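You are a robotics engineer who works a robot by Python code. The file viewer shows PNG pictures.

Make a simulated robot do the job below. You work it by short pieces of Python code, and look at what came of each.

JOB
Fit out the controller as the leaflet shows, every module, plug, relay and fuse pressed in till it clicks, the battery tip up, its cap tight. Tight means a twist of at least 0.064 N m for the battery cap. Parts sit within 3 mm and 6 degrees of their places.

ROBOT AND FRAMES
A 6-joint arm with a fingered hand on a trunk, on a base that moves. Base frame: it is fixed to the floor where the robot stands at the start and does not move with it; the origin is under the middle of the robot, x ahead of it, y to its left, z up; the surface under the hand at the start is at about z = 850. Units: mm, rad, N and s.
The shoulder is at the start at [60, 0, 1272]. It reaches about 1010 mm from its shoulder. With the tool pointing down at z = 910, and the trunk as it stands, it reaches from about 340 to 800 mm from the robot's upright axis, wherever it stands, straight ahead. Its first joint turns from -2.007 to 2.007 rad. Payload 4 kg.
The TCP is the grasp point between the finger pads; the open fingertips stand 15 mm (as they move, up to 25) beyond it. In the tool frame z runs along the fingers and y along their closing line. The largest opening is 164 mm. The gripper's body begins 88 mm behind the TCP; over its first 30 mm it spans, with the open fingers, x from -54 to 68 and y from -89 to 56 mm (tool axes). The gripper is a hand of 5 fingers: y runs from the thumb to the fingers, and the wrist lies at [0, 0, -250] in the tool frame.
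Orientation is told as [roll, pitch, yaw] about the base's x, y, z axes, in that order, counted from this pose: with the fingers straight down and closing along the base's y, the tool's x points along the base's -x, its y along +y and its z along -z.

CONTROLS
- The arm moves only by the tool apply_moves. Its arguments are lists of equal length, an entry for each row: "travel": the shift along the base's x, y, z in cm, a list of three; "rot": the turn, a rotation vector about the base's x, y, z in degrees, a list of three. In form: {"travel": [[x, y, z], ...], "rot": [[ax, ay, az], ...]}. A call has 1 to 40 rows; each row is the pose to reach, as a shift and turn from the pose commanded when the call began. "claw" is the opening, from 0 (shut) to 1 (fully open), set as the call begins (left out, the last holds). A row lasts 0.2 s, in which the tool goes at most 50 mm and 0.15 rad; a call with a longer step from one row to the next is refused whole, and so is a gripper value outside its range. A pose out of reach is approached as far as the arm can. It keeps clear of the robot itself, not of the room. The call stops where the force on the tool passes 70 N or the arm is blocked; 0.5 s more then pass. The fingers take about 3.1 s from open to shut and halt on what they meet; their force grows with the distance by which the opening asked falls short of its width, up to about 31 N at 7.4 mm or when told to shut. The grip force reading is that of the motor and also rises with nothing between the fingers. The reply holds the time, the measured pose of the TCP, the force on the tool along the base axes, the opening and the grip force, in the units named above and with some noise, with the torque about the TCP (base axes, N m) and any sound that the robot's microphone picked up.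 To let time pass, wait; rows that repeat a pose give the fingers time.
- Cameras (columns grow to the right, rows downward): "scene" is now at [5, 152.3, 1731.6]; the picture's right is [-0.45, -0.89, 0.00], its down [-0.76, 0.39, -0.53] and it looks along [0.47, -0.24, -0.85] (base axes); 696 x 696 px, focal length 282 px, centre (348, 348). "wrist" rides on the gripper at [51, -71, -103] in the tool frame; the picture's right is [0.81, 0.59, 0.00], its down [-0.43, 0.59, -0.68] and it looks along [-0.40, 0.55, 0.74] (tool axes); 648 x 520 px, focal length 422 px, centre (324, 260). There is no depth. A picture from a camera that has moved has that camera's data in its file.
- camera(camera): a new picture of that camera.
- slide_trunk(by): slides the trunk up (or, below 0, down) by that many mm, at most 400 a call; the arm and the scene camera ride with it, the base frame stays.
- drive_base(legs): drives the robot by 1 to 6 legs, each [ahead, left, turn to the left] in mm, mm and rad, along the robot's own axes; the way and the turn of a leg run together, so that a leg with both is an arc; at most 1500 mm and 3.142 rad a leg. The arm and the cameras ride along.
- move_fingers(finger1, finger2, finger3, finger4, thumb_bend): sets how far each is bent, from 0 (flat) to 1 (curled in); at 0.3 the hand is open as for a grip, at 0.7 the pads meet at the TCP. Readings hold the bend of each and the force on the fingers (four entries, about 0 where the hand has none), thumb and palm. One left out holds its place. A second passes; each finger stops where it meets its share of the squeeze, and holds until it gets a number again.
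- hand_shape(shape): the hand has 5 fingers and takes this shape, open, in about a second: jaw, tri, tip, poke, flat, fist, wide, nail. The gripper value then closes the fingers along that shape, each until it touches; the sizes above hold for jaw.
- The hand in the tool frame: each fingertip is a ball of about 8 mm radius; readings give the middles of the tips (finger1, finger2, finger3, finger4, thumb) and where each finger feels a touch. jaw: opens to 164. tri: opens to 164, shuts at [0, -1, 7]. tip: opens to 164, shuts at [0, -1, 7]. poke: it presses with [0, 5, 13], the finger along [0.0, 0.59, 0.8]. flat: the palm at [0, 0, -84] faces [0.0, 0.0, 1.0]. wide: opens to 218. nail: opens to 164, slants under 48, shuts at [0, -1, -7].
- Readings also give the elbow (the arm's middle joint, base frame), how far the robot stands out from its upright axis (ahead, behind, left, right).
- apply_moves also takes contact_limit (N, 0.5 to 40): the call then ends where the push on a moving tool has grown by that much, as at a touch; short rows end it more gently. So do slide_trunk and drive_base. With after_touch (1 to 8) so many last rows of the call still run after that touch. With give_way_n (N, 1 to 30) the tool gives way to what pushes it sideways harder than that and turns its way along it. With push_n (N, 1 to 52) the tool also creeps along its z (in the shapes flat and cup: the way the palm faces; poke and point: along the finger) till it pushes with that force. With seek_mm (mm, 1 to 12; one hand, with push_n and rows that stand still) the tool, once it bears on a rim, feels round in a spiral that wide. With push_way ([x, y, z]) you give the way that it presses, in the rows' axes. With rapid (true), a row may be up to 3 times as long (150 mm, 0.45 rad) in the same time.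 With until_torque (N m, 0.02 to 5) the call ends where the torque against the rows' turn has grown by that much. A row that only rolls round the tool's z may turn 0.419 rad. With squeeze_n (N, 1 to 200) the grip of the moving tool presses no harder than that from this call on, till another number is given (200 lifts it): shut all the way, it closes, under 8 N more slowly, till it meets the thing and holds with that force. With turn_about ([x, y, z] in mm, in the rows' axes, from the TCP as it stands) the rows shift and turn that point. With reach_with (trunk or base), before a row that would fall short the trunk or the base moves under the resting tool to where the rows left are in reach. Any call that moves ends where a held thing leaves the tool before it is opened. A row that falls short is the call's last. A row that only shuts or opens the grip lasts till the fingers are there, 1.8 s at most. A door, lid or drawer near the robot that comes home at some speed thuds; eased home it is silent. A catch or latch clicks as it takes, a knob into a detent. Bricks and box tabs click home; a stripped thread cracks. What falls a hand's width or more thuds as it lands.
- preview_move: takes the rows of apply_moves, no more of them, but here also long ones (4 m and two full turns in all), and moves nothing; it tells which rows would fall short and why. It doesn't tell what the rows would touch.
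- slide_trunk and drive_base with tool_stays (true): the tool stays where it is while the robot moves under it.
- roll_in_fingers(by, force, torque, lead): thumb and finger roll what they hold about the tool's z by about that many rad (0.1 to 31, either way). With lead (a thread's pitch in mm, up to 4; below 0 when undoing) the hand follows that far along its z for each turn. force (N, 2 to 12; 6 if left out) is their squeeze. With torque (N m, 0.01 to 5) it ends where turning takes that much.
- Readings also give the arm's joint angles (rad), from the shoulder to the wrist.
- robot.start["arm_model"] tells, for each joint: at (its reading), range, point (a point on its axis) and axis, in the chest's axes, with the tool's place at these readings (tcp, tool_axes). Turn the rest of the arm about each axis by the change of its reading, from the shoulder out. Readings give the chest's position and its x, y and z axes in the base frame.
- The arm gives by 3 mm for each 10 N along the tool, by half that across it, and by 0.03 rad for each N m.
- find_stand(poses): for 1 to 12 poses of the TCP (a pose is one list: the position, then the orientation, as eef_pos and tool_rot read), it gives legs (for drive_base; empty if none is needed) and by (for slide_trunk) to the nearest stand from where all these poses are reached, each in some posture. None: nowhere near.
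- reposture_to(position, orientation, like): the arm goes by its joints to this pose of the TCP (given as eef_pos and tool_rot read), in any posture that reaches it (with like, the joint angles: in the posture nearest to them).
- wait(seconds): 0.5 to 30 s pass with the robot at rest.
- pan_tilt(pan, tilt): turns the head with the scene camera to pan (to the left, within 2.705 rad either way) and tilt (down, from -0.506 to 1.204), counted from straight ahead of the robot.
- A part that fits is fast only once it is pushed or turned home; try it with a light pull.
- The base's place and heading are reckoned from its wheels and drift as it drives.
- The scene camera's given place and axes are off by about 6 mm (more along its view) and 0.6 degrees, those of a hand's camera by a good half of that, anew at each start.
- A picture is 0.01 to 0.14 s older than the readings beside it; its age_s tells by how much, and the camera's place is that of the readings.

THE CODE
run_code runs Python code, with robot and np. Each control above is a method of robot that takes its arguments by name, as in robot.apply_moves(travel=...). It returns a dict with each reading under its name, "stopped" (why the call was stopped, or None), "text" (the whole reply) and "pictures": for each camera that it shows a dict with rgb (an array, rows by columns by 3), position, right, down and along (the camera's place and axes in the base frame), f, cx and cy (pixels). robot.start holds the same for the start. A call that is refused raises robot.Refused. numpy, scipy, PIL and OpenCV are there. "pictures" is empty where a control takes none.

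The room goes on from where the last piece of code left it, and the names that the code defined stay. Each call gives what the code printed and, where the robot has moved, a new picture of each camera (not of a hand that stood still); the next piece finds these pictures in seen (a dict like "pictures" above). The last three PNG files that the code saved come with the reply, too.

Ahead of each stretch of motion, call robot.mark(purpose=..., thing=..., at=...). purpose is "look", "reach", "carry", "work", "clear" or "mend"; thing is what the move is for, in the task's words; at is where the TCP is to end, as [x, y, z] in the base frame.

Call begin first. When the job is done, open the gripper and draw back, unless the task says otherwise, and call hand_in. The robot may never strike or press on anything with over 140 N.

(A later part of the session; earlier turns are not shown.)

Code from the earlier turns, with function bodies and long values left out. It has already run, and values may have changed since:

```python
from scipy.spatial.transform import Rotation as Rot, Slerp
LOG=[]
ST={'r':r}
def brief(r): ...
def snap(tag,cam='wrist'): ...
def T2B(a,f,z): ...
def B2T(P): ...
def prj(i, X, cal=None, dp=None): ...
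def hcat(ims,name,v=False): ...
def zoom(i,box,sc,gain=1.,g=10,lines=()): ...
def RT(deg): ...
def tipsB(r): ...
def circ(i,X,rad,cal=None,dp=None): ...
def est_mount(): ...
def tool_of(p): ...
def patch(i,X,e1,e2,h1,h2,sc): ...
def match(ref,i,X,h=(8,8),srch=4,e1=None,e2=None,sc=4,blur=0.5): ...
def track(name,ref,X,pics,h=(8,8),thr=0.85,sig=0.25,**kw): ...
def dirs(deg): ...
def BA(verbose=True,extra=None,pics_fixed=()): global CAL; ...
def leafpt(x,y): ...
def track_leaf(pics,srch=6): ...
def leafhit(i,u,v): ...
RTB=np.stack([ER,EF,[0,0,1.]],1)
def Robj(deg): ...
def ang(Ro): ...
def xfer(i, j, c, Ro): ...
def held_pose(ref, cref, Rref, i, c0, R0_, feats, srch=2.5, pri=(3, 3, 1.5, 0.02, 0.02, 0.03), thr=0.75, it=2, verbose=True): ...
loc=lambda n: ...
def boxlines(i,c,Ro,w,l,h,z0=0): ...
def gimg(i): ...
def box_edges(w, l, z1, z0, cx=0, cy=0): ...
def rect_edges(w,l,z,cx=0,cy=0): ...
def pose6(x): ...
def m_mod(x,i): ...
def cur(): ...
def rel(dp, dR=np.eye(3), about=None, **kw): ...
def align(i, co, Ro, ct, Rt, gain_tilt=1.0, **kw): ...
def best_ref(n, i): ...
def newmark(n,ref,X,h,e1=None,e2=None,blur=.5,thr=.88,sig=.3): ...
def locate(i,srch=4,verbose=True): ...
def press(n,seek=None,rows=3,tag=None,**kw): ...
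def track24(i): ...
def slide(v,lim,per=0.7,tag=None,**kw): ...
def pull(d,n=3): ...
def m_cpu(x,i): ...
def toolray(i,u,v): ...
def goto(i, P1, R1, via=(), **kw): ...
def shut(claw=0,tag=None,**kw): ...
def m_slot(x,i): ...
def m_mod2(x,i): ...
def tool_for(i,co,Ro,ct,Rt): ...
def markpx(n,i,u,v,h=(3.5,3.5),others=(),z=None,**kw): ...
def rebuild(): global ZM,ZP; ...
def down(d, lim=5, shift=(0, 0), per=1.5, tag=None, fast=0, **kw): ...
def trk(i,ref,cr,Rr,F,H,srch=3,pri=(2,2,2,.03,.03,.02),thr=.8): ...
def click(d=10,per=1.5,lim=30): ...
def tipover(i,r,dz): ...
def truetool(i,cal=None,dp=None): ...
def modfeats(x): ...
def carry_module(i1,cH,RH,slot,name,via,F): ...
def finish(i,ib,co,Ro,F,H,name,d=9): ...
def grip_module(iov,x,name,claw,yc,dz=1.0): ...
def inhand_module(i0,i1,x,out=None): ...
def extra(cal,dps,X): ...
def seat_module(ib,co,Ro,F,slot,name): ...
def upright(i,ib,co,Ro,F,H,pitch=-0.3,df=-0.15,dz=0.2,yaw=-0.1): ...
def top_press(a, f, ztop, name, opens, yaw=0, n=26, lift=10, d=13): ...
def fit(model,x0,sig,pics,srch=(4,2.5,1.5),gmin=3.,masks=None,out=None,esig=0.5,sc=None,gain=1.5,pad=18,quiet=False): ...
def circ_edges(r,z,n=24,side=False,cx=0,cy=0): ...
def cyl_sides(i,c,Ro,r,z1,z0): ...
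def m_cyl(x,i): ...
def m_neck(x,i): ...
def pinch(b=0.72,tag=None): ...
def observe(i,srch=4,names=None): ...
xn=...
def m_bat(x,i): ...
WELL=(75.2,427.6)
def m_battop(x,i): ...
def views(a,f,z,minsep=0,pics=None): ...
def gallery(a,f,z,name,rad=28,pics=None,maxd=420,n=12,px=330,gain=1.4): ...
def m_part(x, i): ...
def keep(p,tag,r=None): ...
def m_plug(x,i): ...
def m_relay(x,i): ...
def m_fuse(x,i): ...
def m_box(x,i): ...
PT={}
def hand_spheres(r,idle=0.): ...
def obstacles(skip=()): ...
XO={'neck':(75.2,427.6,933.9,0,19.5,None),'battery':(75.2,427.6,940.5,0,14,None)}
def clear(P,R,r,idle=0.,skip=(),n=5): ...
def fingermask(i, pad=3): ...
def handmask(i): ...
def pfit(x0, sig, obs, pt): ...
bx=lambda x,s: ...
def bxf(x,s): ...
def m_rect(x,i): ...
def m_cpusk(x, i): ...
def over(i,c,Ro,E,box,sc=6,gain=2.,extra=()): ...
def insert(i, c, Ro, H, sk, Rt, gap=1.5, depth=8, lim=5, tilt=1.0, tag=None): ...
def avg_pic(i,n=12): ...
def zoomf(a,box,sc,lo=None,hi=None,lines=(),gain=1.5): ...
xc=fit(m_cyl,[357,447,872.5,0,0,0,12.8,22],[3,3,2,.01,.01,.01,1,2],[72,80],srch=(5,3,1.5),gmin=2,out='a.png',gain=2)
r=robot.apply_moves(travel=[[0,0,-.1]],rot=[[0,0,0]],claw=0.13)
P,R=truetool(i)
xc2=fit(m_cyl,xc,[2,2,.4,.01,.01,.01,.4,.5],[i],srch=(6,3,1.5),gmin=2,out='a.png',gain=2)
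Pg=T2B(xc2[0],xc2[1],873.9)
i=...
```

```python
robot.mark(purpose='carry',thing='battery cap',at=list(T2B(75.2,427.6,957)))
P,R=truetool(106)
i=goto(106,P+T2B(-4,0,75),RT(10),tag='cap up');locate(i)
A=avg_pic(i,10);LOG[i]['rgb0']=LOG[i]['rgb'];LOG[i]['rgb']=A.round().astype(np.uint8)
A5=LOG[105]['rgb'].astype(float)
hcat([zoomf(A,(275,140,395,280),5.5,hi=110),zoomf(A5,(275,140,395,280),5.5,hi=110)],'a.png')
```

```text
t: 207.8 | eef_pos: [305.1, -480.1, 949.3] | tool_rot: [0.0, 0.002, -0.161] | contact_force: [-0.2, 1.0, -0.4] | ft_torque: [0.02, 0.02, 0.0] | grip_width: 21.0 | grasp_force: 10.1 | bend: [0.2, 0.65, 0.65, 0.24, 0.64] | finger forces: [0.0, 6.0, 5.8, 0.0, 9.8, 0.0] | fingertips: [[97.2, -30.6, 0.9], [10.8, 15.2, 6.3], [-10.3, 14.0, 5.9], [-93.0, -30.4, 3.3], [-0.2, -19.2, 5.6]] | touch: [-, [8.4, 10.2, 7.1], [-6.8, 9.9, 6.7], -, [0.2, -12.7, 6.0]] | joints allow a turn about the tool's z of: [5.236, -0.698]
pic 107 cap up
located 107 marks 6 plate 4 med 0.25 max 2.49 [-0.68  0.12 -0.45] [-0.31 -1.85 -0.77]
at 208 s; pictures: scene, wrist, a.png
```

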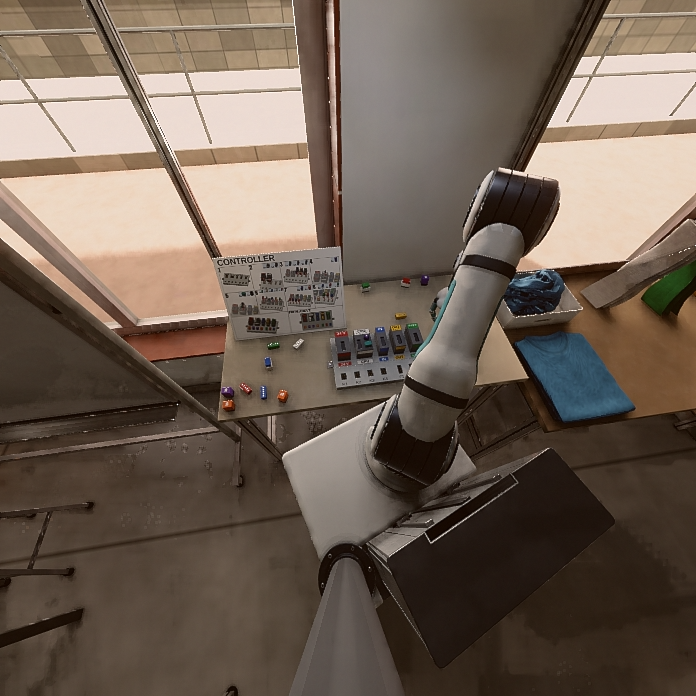

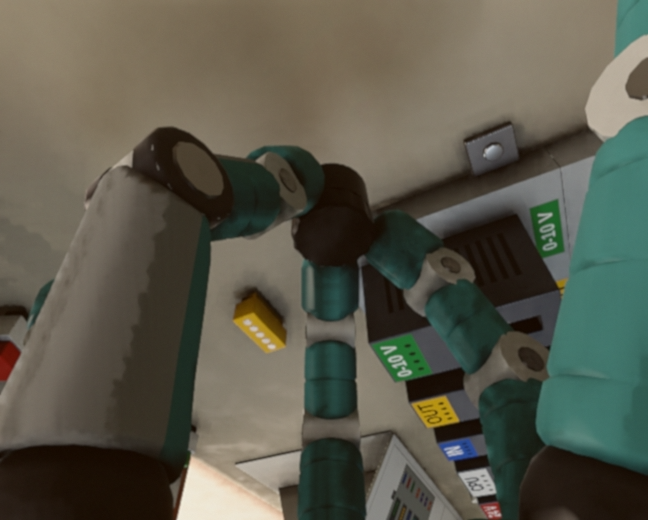

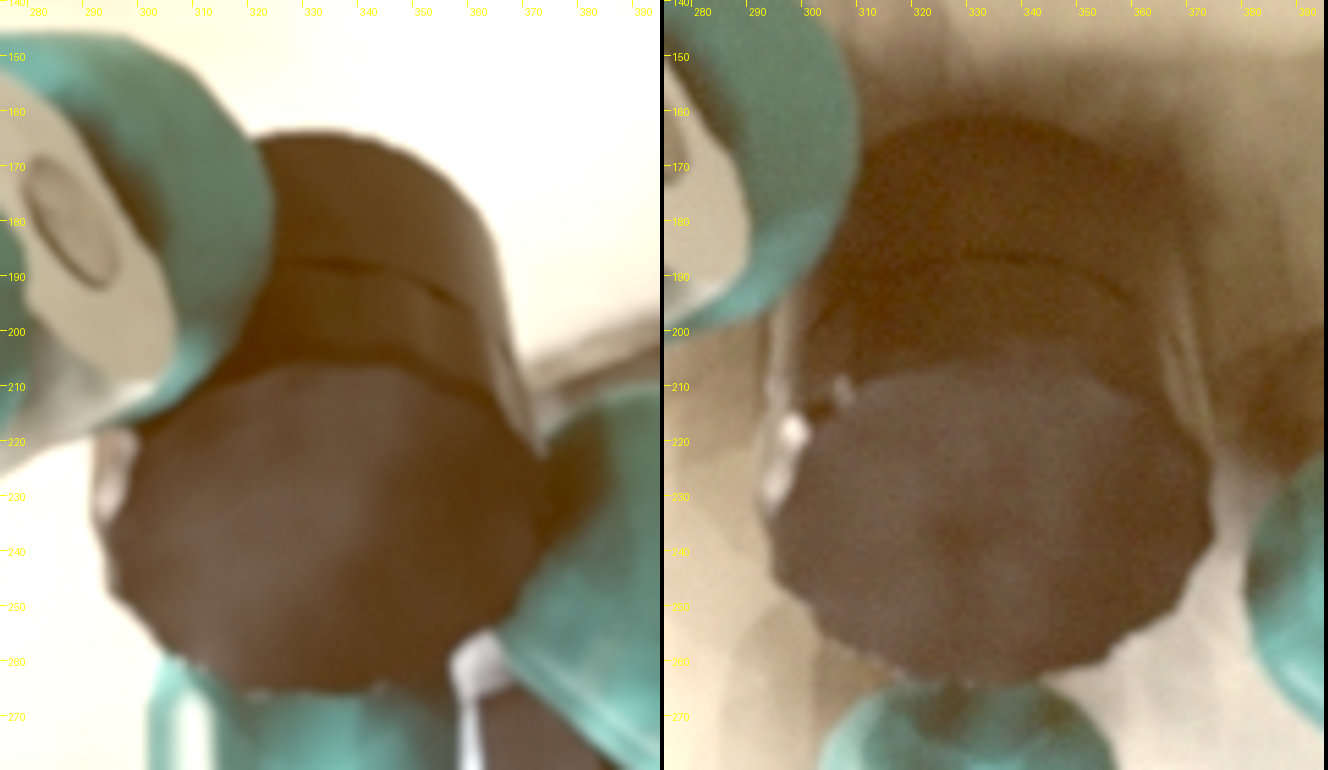

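```python
def m_cap(x,i):
    c,Ro=pose6(x);r,h,r2=x[6:9];return c,Ro,circ_edges(r,0)+circ_edges(r2,-h,side=True)+cyl_sides(i,c,Ro,r2,-10,-h)
Pq=B2T(truetool(107)[0])
xh=fit(m_cap,[Pq[0],Pq[1],Pq[2]-1.7,0,0,0,12.6,21.7,12.2],[2,2,.5,1,1,.01,.2,.3,.4],[107],srch=(5,3,1.5),gmin=2,out='a.png',gain=2.2);print(xh,Pq)
c,Ro=pose6(xh);HC=xh[7];P,R=truetool(107)
print('neck',xn)
Pt=T2B(75.2,427.6,942.5+HC+1.5)+(P-c)
i=goto(107,Pt,RT(10),via=[(T2B(335,446,984),RT(10)),(T2B(110,430,986),RT(10)),(Pt+T2B(3,0,10),RT(10))],tag='cap over');locate(i)
A=avg_pic(i,10);LOG[i]['rgb']=A.round().astype(np.uint8)
zoomf(A,(275,100,405,280),5.5,hi=70).save('b.png')
```

```text
fit [352.39 446.82 949.07  -0.38  -1.81   0.    12.46  22.11  12.62] sd [0.35 0.18 0.45 0.51 0.6  0.01] n 67 in 0.81
[352.39 446.82 949.07  -0.38  -1.81   0.    12.46  22.11  12.62] [352.27 446.59 950.55]
neck [ 75.2  427.59 933.86  -0.    -0.    -0.     9.77   6.46   7.71]
t: 210.7 | eef_pos: [379.5, -210.6, 966.0] | tool_rot: [0.002, 0.001, -0.17] | contact_force: [0.5, 0.1, -0.5] | ft_torque: [0.03, 0.02, 0.01] | grip_width: 21.5 | grasp_force: 12.3 | bend: [0.27, 0.65, 0.66, 0.27, 0.64] | finger forces: [0.0, 7.3, 6.6, 0.0, 11.7, 0.1] | fingertips: [[89.2, -29.8, 4.3], [10.8, 15.2, 6.3], [-10.3, 14.0, 5.9], [-88.8, -28.2, 4.9], [0.0, -17.9, 5.6]] | touch: [-, [8.0, 9.5, 7.5], [-7.1, 10.5, 5.7], -, [-0.1, -13.5, 6.1]] | joints allow a turn about the tool's z of: [4.712, -1.222]
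pic 108 cap over
located 108 marks 37 plate 18 med 0.15 max 2.47 [-0.04 -0.74 -0.89] [-1.27  0.72 -0.55]
at 211 s; pictures: scene, wrist, a.png, b.png
```

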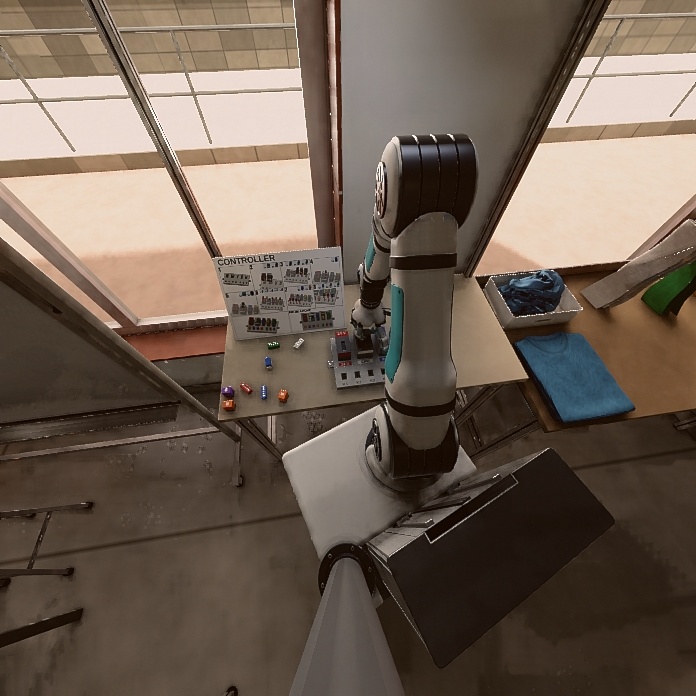

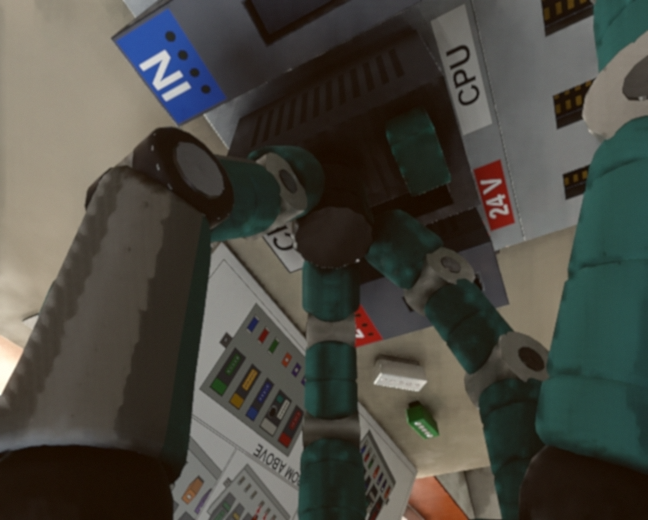

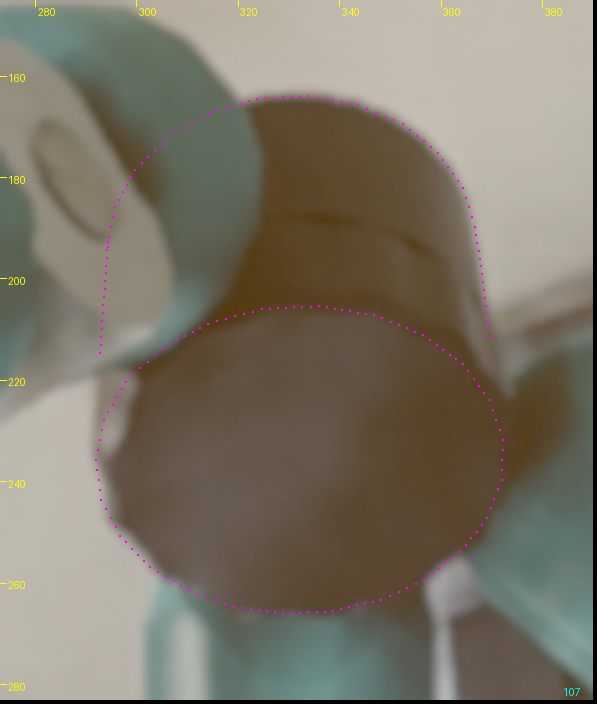

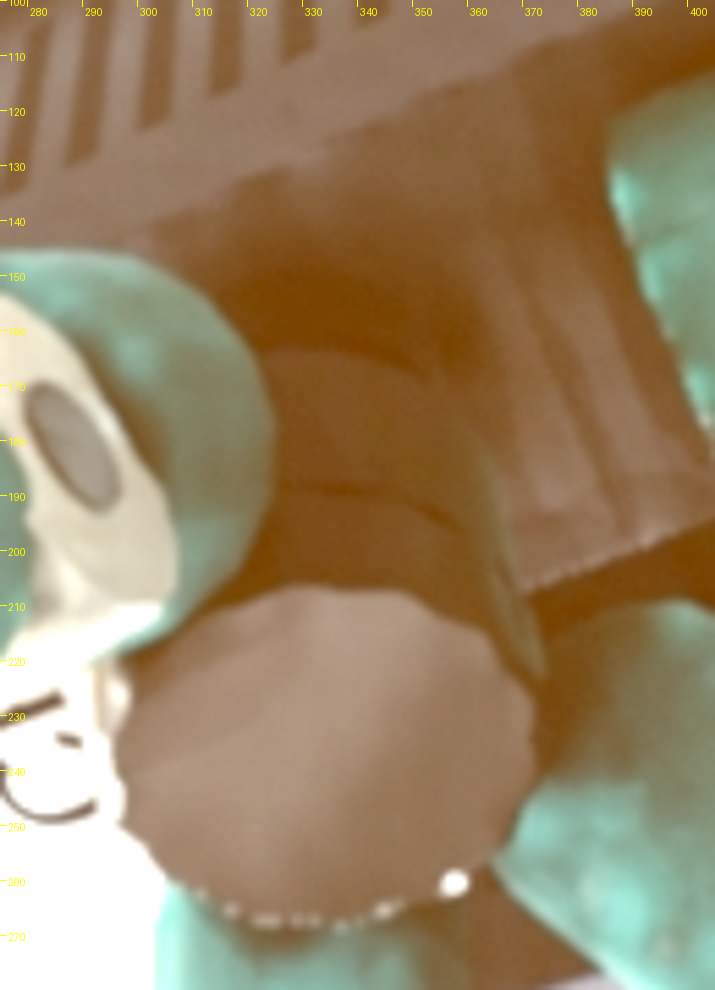

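```python
xh0=fit(m_cap,[xh[0],xh[1],Pq[2]-1.7,0,0,0,12.5,21.7,12.4],[2,2,.2,.2,.2,.01,.2,.6,.5],[107],srch=(3,1.5),gmin=2);print(xh0)
for x_ in (xh,xh0):
    c,Ro=xfer(107,108,*pose6(x_));print('top',B2T(c),'bottom',B2T(c-Ro[:,2]*x_[7]),ang(Ro))
c,Ro=xfer(107,108,*pose6(xh0))
def m_captop(x,i):
    c,Ro=pose6(x);return c,Ro,circ_edges(x[6],0)
x_=fit(m_captop,[*B2T(c),0,0,0,xh0[6]],[1,1,.05,.01,.01,.01,.2],[108],srch=(3,1.5),gmin=2);print(x_)
# teal top and CPU edges as a check of the local map
def m_tealtop(x,i):
    c,Ro=pose6(x);return c,Ro,rect_edges(21.5,12.8,0)
LOG[108]['nomask']=True;LOG[103]['nomask']=True
print(fit(m_tealtop,[75,395.7,943.6,0,0,0],[1,1,1,.01,.01,1],[103,108],srch=(3,1.5),gmin=2,out='a.png'))
LOG[108]['nomask']=False
L=[[prj(108,T2B(WELL[0]+r*np.cos(t),WELL[1]+r*np.sin(t),z)) for t in np.linspace(0,2*np.pi,30)] for r,z in ((9.77,933.9),(9.77,927.2))]
zoomf(A,(275,100,405,280),5.5,hi=50,lines=L).save('b.png')
```

```text
fit [352.34 446.89 948.86  -0.    -0.08   0.    12.35  22.84  12.64] sd [0.18 0.11 0.2  0.19 0.19 0.01] n 66 in 0.89
[352.34 446.89 948.86  -0.    -0.08   0.    12.35  22.84  12.64]
top [ 74.71 427.91 964.54] bottom [ 75.4  427.75 942.44] [-0.4  -1.79 -0.45]
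top [ 74.66 427.97 964.33] bottom [ 74.69 427.96 941.49] [-0.03 -0.07 -0.45]
fit [ 73.92 428.   964.33  -0.     0.    -0.    12.43] sd [0.14 0.11 0.05 0.01 0.01 0.01] n 39 in 0.82
[ 73.92 428.   964.33  -0.     0.    -0.    12.43]
fit [ 74.35 396.42 943.23   0.     0.    -0.16] sd [0.1  0.07 0.26 0.01 0.01 0.51] n 48 in 0.90
[ 74.35 396.42 943.23   0.     0.    -0.16]
at 211 s; pictures: a.png, b.png
```

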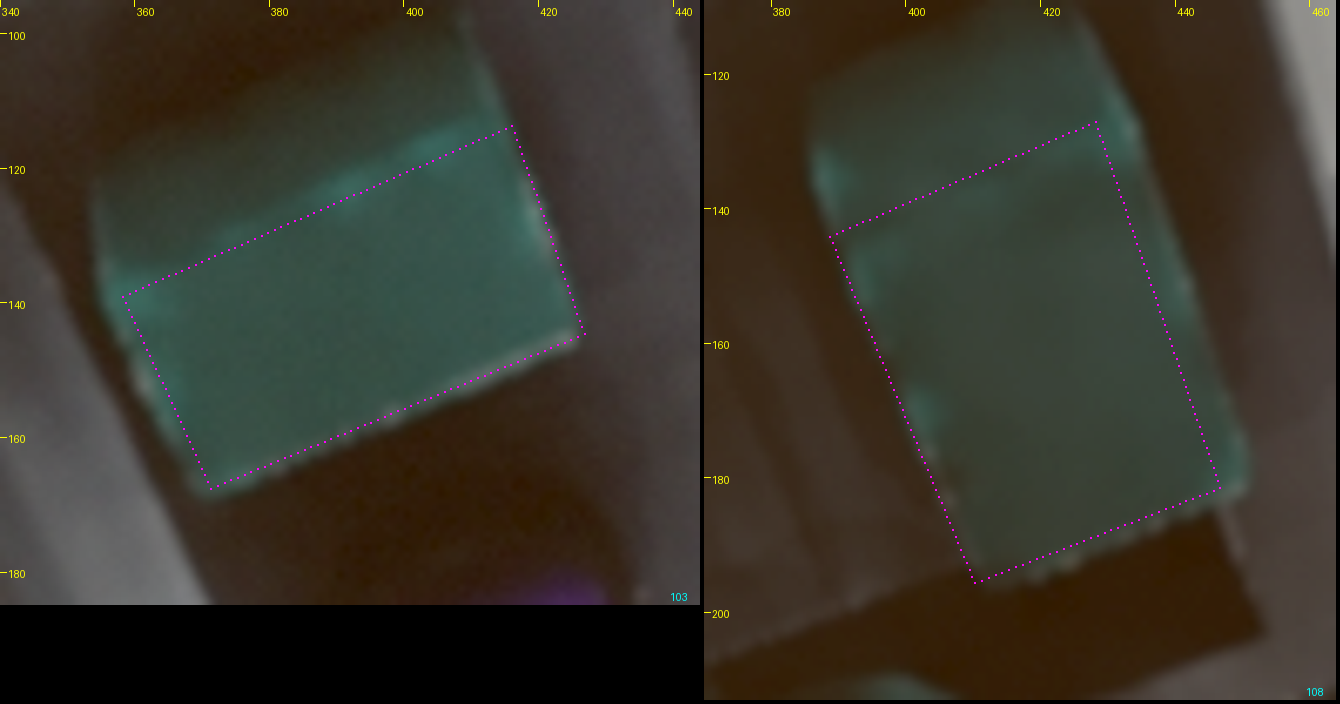

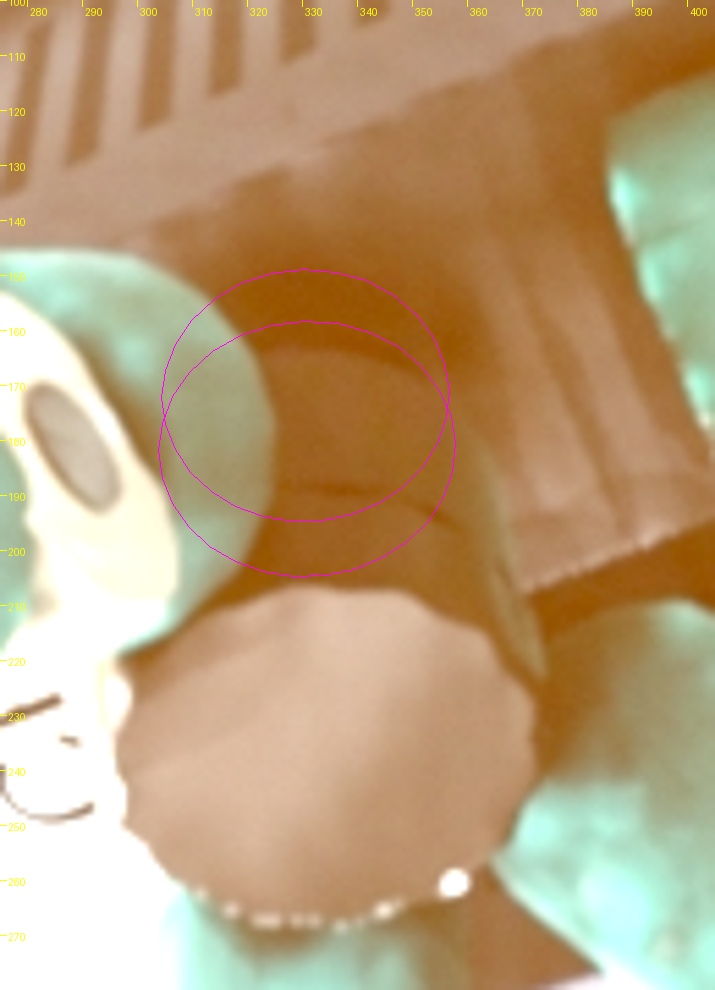

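```python
cb=T2B(74.8,428.0,942.2);Ro=RTB@Rot.from_euler('y',-1.7,degrees=True).as_matrix();c=cb+Ro[:,2]*22.1
i=insert(108,c,Ro,22.1,[75.05,427.75,933.9],Robj(0),gap=3,depth=7,lim=3,tag='cap on')
A=avg_pic(i,10);LOG[i]['rgb']=A.round().astype(np.uint8)
L=[[prj(i,T2B(WELL[0]+r*np.cos(t),WELL[1]+r*np.sin(t),z)) for t in np.linspace(0,2*np.pi,30)] for r,z in ((12.5,931),(9.77,927.2))]
hcat([zoomf(A,(275,120,405,280),5,hi=50),zoomf(A,(275,120,405,280),5,hi=50,lines=L)],'b.png')
```

```text
shift [ 0.96 -0.25 -5.3 ] rot [-0.   1.7  0. ]
t: 213.0 | eef_pos: [379.1, -211.2, 954.1] | tool_rot: [0.028, -0.003, -0.169] | contact_force: [1.7, 1.4, 0.6] | ft_torque: [-0.04, 0.02, 0.01] | grip_width: 21.6 | grasp_force: 11.9 | bend: [0.27, 0.65, 0.65, 0.27, 0.64] | finger forces: [0.0, 7.8, 6.8, 0.1, 10.9, 0.0] | fingertips: [[89.2, -29.8, 4.3], [10.8, 15.2, 6.3], [-11.2, 15.2, 5.5], [-88.8, -28.2, 4.9], [0.0, -17.9, 5.6]] | touch: [-, [8.4, 10.1, 6.9], [-7.3, 9.7, 6.4], -, [-0.2, -12.6, 6.2]] | joints allow a turn about the tool's z of: [4.887, -1.047] | stopped in row 9: the force on the tool changed by as much as was asked; the commanded pose now lies on the row's line, as far along as the tool got
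pic 109 cap on
located 109 marks 35 plate 17 med 0.17 max 2.35 [0.12 0.76 1.1 ] [-2.22  0.46 -0.53]
foot if rigid [ 75.09 428.15 931.27] depth 2.6
at 213 s; pictures: scene, wrist, b.png
```

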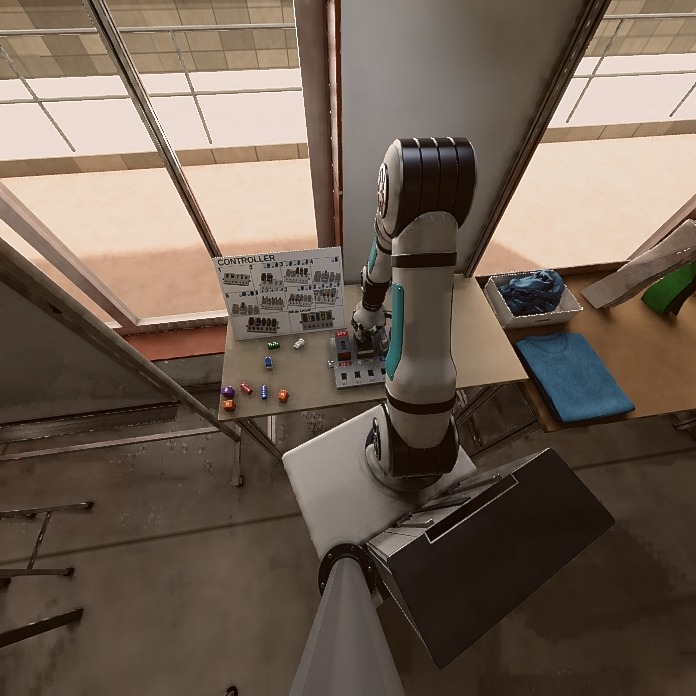

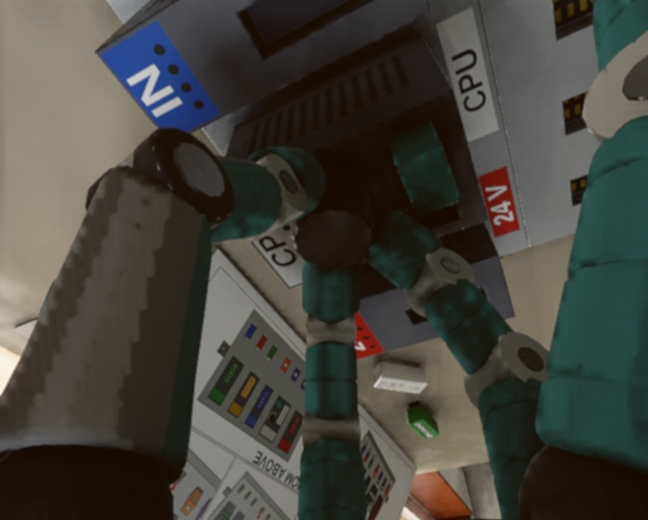

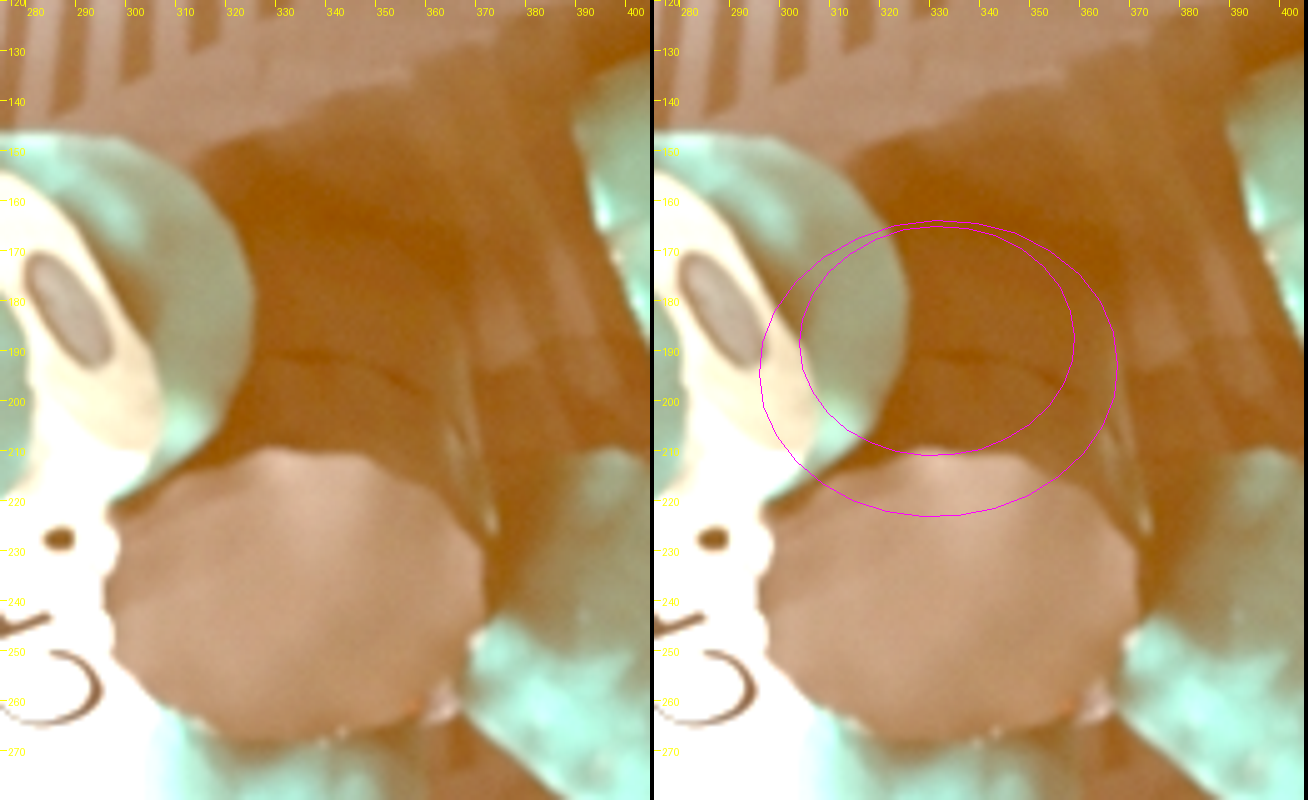

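```python
ims=[]
for k in (105,107,108,109):
    Pq=B2T(truetool(k)[0]);x0=[Pq[0],Pq[1],Pq[2]-1.8,0,0,0,12.45]
    x_,im=fit(m_captop,x0,[2,2,1,6,6,.01,.05],[k],srch=(4,2.5,1.5),gmin=1.5,out='',gain=2.4,sc=5);print(k,Pq,x_)
    ims.append(im)
hcat([hcat(ims[:2],None),hcat(ims[2:],None)],'a.png',v=True)
ims=[zoomf(LOG[k]['rgb'].astype(float),(285,150,385,280),6.5,lo=10,hi=48,gain=1) for k in (105,107,108,109)]
hcat([hcat(ims[:2],None),hcat(ims[2:],None)],'b.png',v=True)
```

```text
fit [355.05 446.79 872.45  -1.58  -3.66  -0.    12.45] sd [0.57 0.27 0.77 0.8  0.86 0.01] n 47 in 0.79
105 [355.18 447.18 874.24] [355.05 446.79 872.45  -1.58  -3.66  -0.    12.45]
fit [351.65 446.67 948.63   1.12  -2.71   0.    12.45] sd [0.6  0.31 0.8  1.06 0.91 0.01] n 37 in 0.92
107 [352.27 446.59 950.55] [351.65 446.67 948.63   1.12  -2.71   0.    12.45]
fit [ 73.19 428.03 963.85   2.14   0.53  -0.    12.44] sd [0.56 0.26 0.74 1.1  0.84 0.01] n 43 in 0.91
108 [ 74.59 427.68 966.02] [ 73.19 428.03 963.85   2.14   0.53  -0.    12.44]
fit [ 75.15 428.33 954.17  -4.53   1.72   0.    12.46] sd [0.55 0.25 0.71 0.88 0.89 0.01] n 37 in 0.92
109 [ 75.59 427.76 955.08] [ 75.15 428.33 954.17  -4.53   1.72   0.    12.46]
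at 213 s; pictures: a.png, b.png
```

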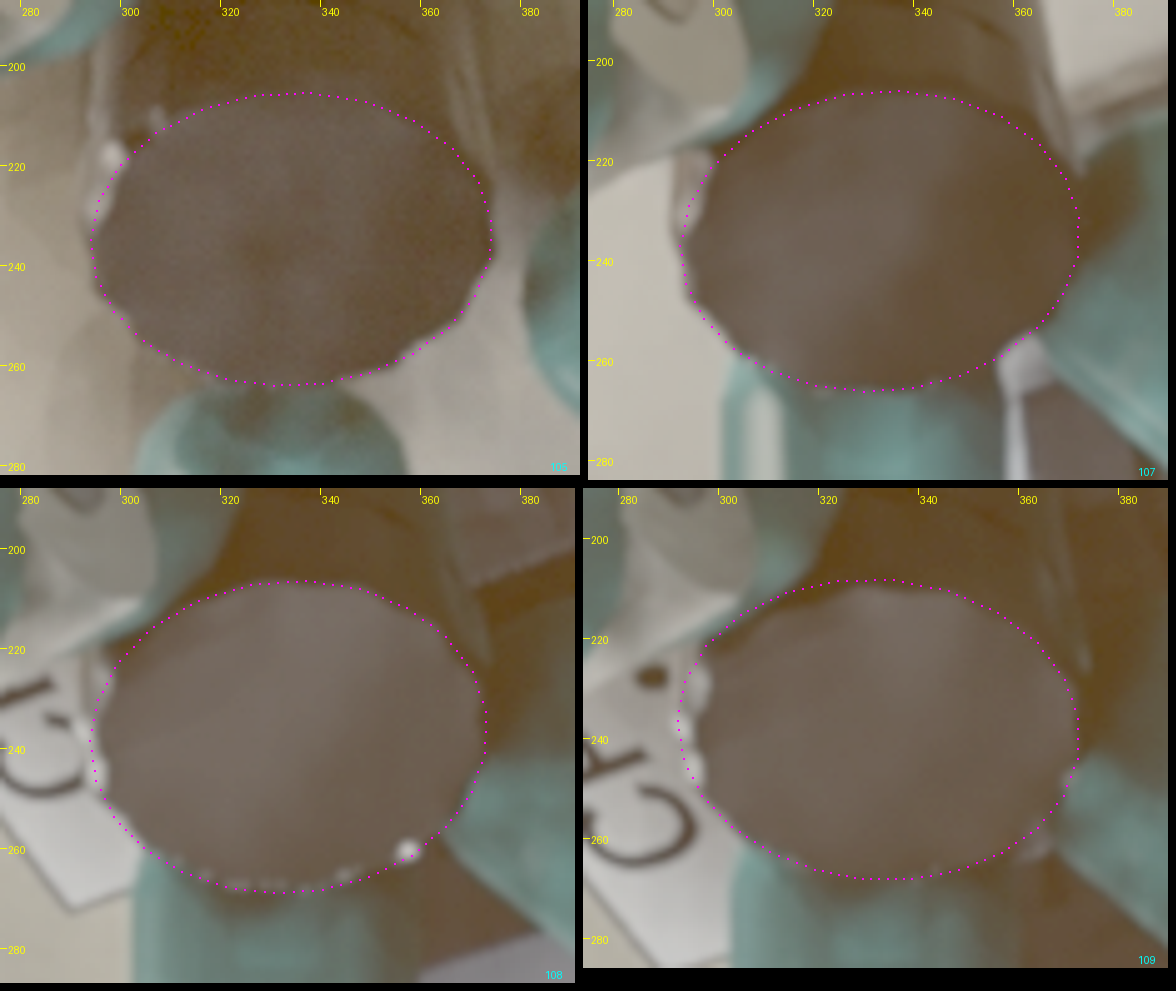

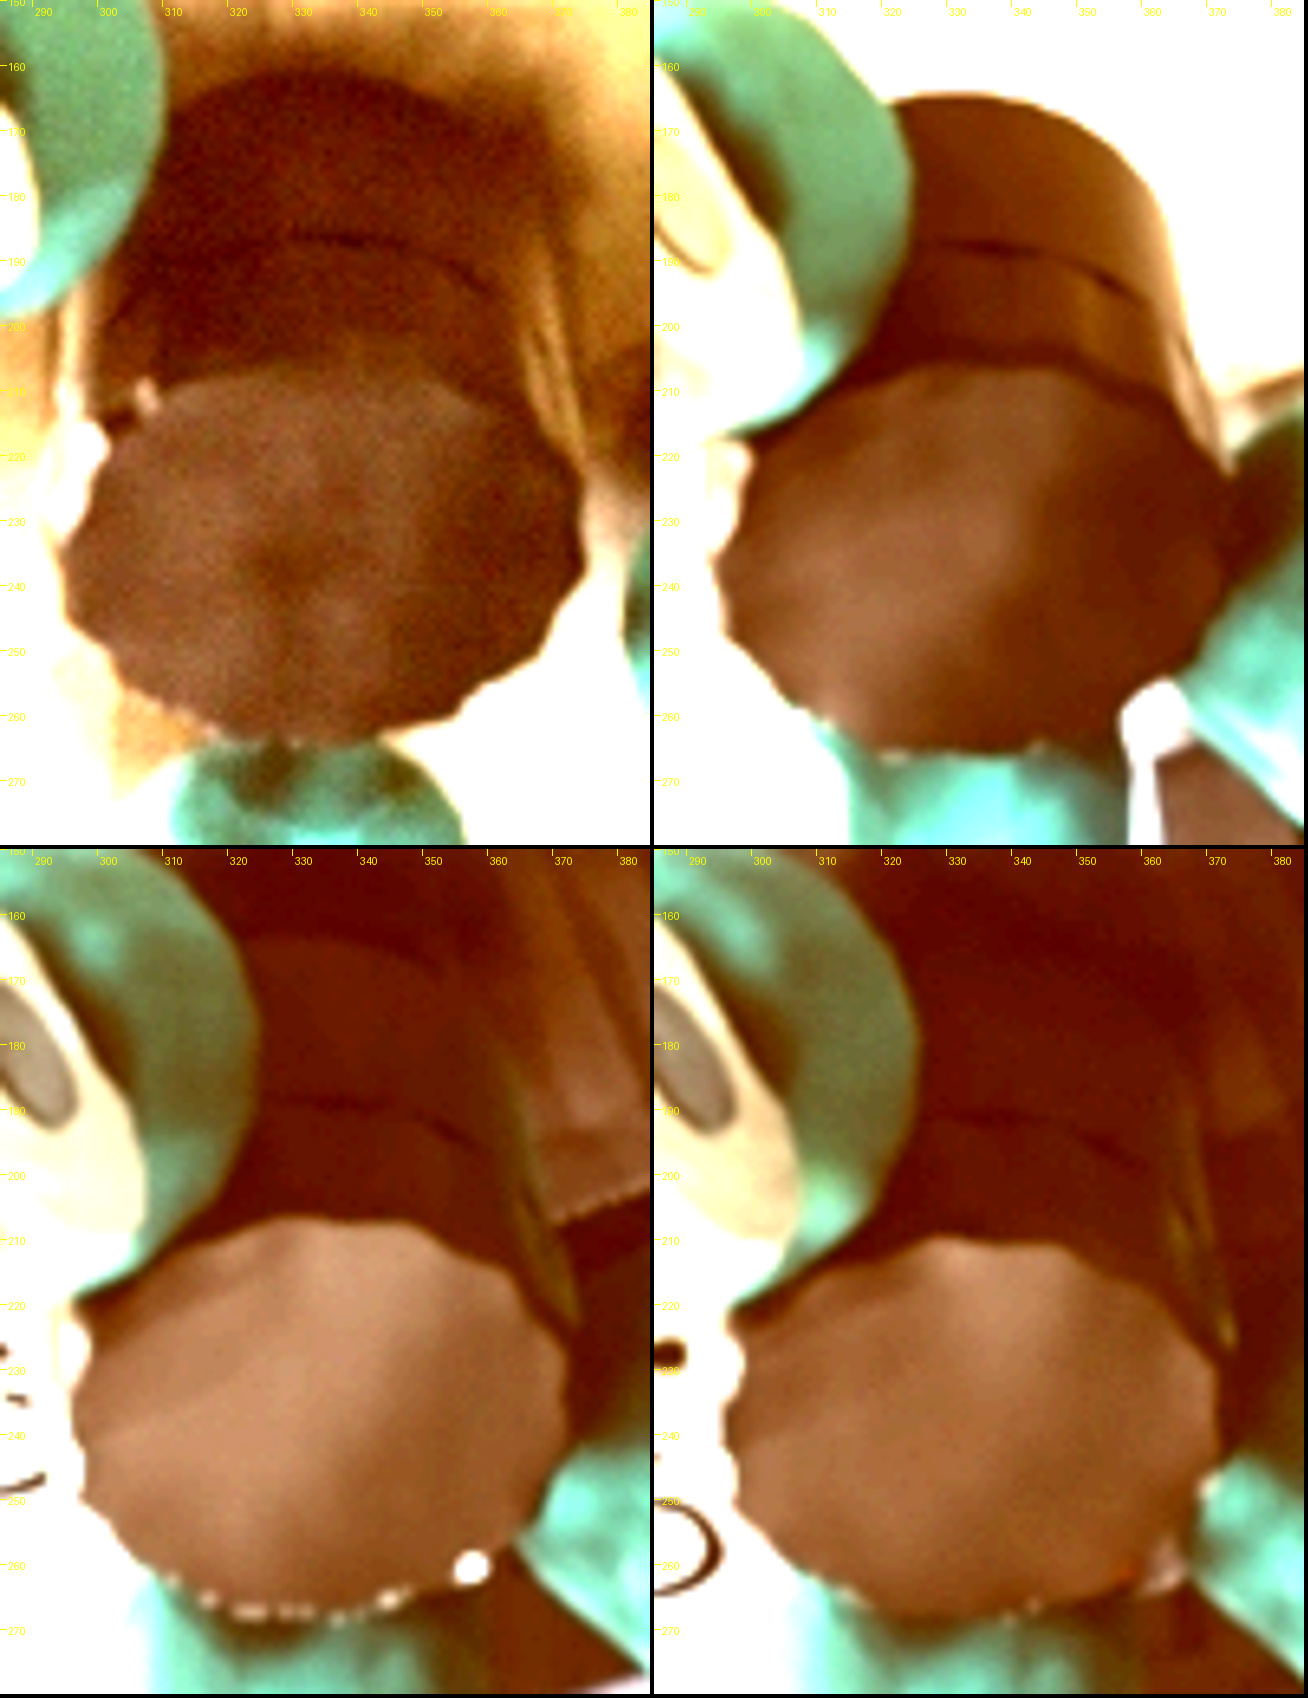

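```python
robot.mark(purpose='work',thing='battery cap',at=list(T2B(75.2,427.6,951)))
P,R=truetool(109);Rt=RT(-14);rv=Rot.from_matrix(Rt@R.T).as_rotvec();d=T2B(75.2,427.7,P[2])-P;print(np.degrees(rv)@RTB,d@RTB)
n=5
r=robot.apply_moves(travel=[(d*min(1,(k+1)/2)/10).tolist() for k in range(n)],rot=[np.degrees(rv*(k+1)/n).tolist() for k in range(n)],push_n=3,until_torque=0.08);ST['r']=r;brief(r)
i=snap('cap start');locate(i);print(B2T(truetool(i)[0]))
A=avg_pic(i,10);LOG[i]['rgb']=A.round().astype(np.uint8)
hcat([zoomf(LOG[k]['rgb'].astype(float),(285,150,385,280),6.5,lo=10,hi=48,gain=1) for k in (109,i)],'b.png')
```

```text
[ -0.37  -1.67 -23.66] [-0.39 -0.06  0.  ]
t: 214.4 | eef_pos: [379.2, -211.2, 953.7] | tool_rot: [0.004, 0.0, -0.576] | contact_force: [0.8, -0.1, 2.9] | ft_torque: [0.06, 0.03, -0.03] | grip_width: 21.7 | grasp_force: 12.2 | bend: [0.27, 0.65, 0.65, 0.27, 0.64] | finger forces: [0.1, 8.3, 7.0, 0.1, 11.8, 0.1] | fingertips: [[89.2, -29.8, 4.3], [10.8, 15.2, 6.3], [-10.0, 15.1, 5.8], [-88.8, -28.2, 4.9], [0.0, -17.9, 5.6]] | touch: [-, [7.9, 10.0, 7.3], [-7.8, 10.3, 6.1], -, [0.2, -13.6, 6.4]] | joints allow a turn about the tool's z of: [4.363, -1.571]
pic 110 cap start
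located 110 marks 21 plate 9 med 0.16 max 0.53 [ 0.15 -0.18 -0.08] [2.72 0.04 1.62]
[ 74.93 427.58 954.58]
at 214 s; pictures: scene, wrist, b.png
```

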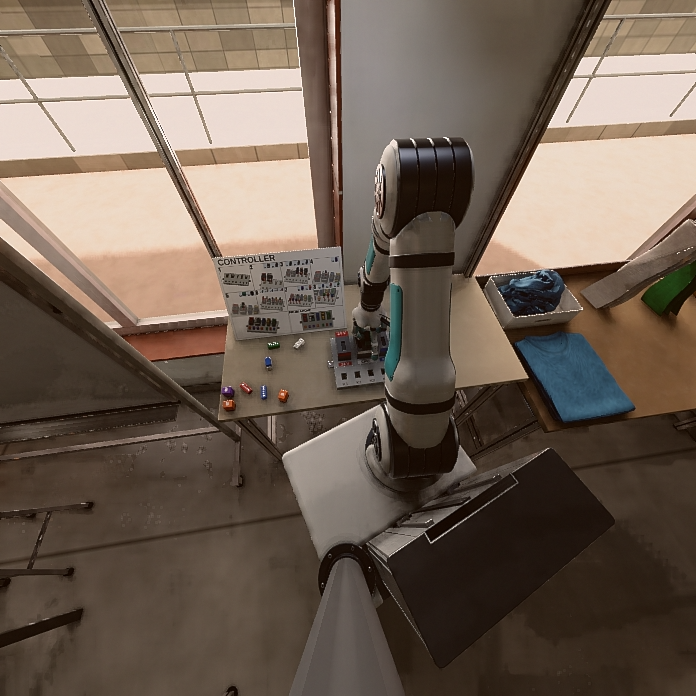

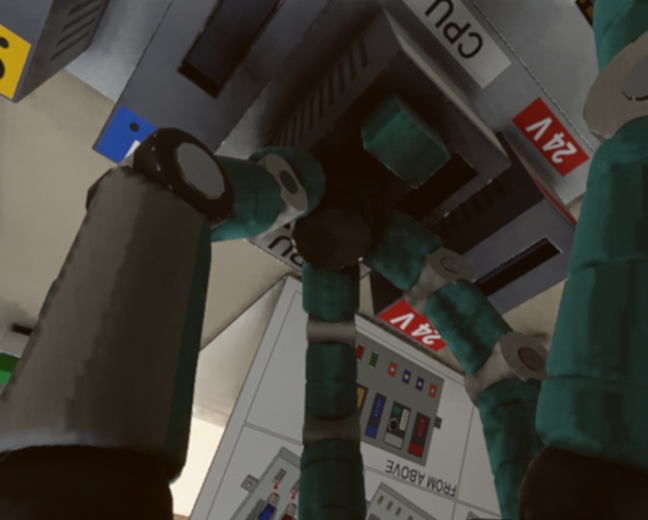

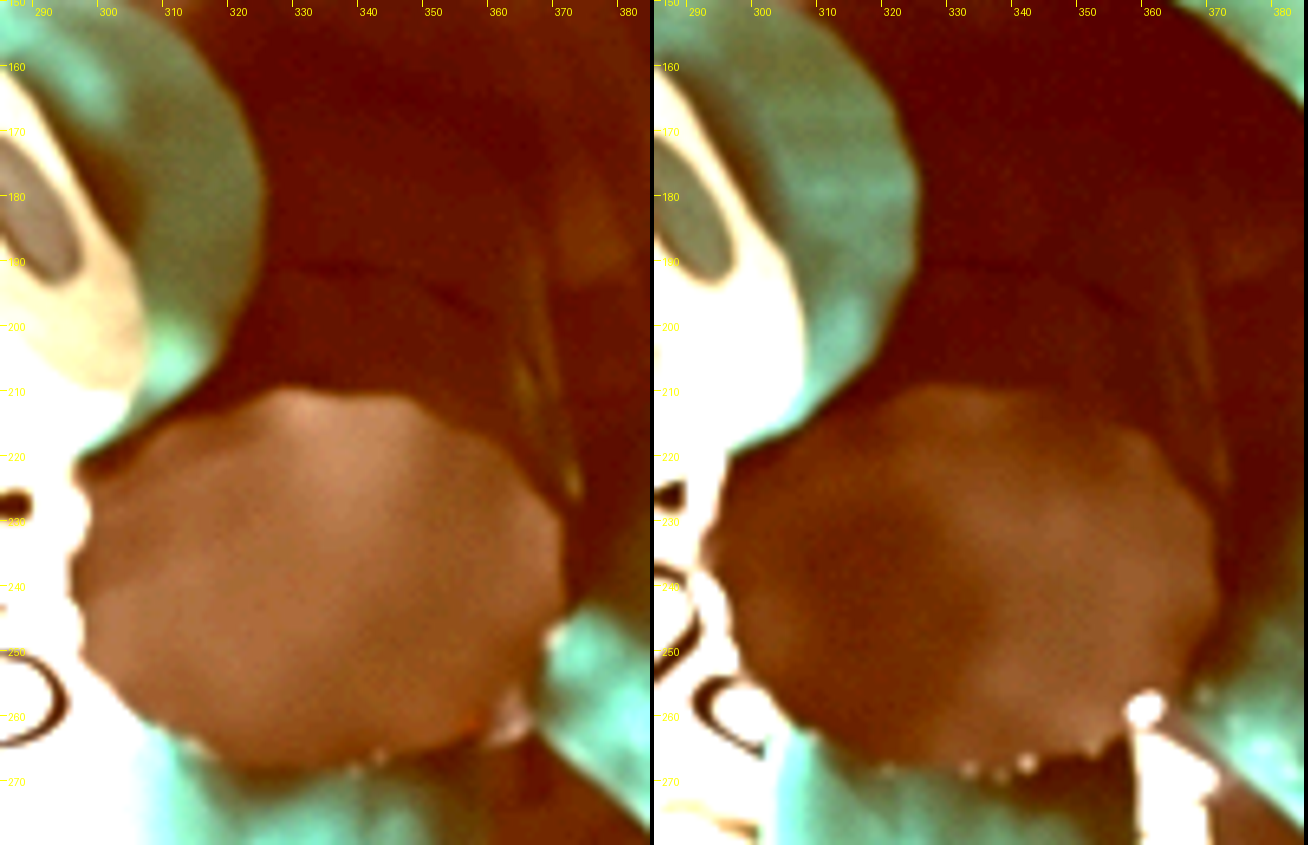

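```python
r=robot.roll_in_fingers(by=0.6,force=8,torque=0.09,lead=2.5);ST['r']=r;print(r['text'])
i=snap('cap roll1');locate(i);print(B2T(truetool(i)[0]))
A=avg_pic(i,10);LOG[i]['rgb']=A.round().astype(np.uint8)
hcat([zoomf(LOG[k]['rgb'].astype(float),(285,150,385,280),6.5,lo=10,hi=48,gain=1) for k in (110,i)],'b.png')
```

```text
t: 220.5
eef_pos: [379.3, -211.5, 953.8]
tool_rot: [0.002, 0.002, -1.18]
contact_force: [0.4, -0.6, 0.2]
mean force: [0.15, -0.25, 0.73]
ft_torque: [0.0, 0.02, 0.02]
grip_width: 29.4
grasp_force: 0.0
shape: tip
bend: [0.0, 0.62, 0.63, 0.0, 0.63]
finger forces: [0.0, 0.0, 0.1, 0.0, 0.1, 0.1]
fingertips: [[112.3, -36.2, -11.4], [13.8, 18.9, 7.1], [-13.0, 19.6, 6.9], [-112.5, -36.3, -11.2], [0.5, -22.8, 7.0]]
joint angles: [0.391, 0.553, 0.0, 2.14, 0.007, 0.449, -0.787]
elbow: [183.6, -129.6, 1553.5]
trunk travel left (down, up): [-800.0, 190.0]
robot x, y, heading: [-81.2, -47.9, -0.002]
stands out: [524.0, 344.0, 316.0, 316.0]
chest position: [-77.3, -47.9, 1272.4]
chest axes: [[1.0, -0.0001, -0.0013], [0.0001, 1.0, -0.0002], [0.0013, 0.0002, 1.0]]
head pan, tilt: [-0.471, 1.018]
fingers rolled: 0.593
strokes: 1
pic 111 cap roll1
located 111 marks 7 plate 3 med 0.22 max 0.88 [-0.54  1.01 -1.1 ] [-0.08 -0.03  0.43]
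[ 74.86 427.42 953.74]
at 221 s; pictures: scene, wrist, b.png
```

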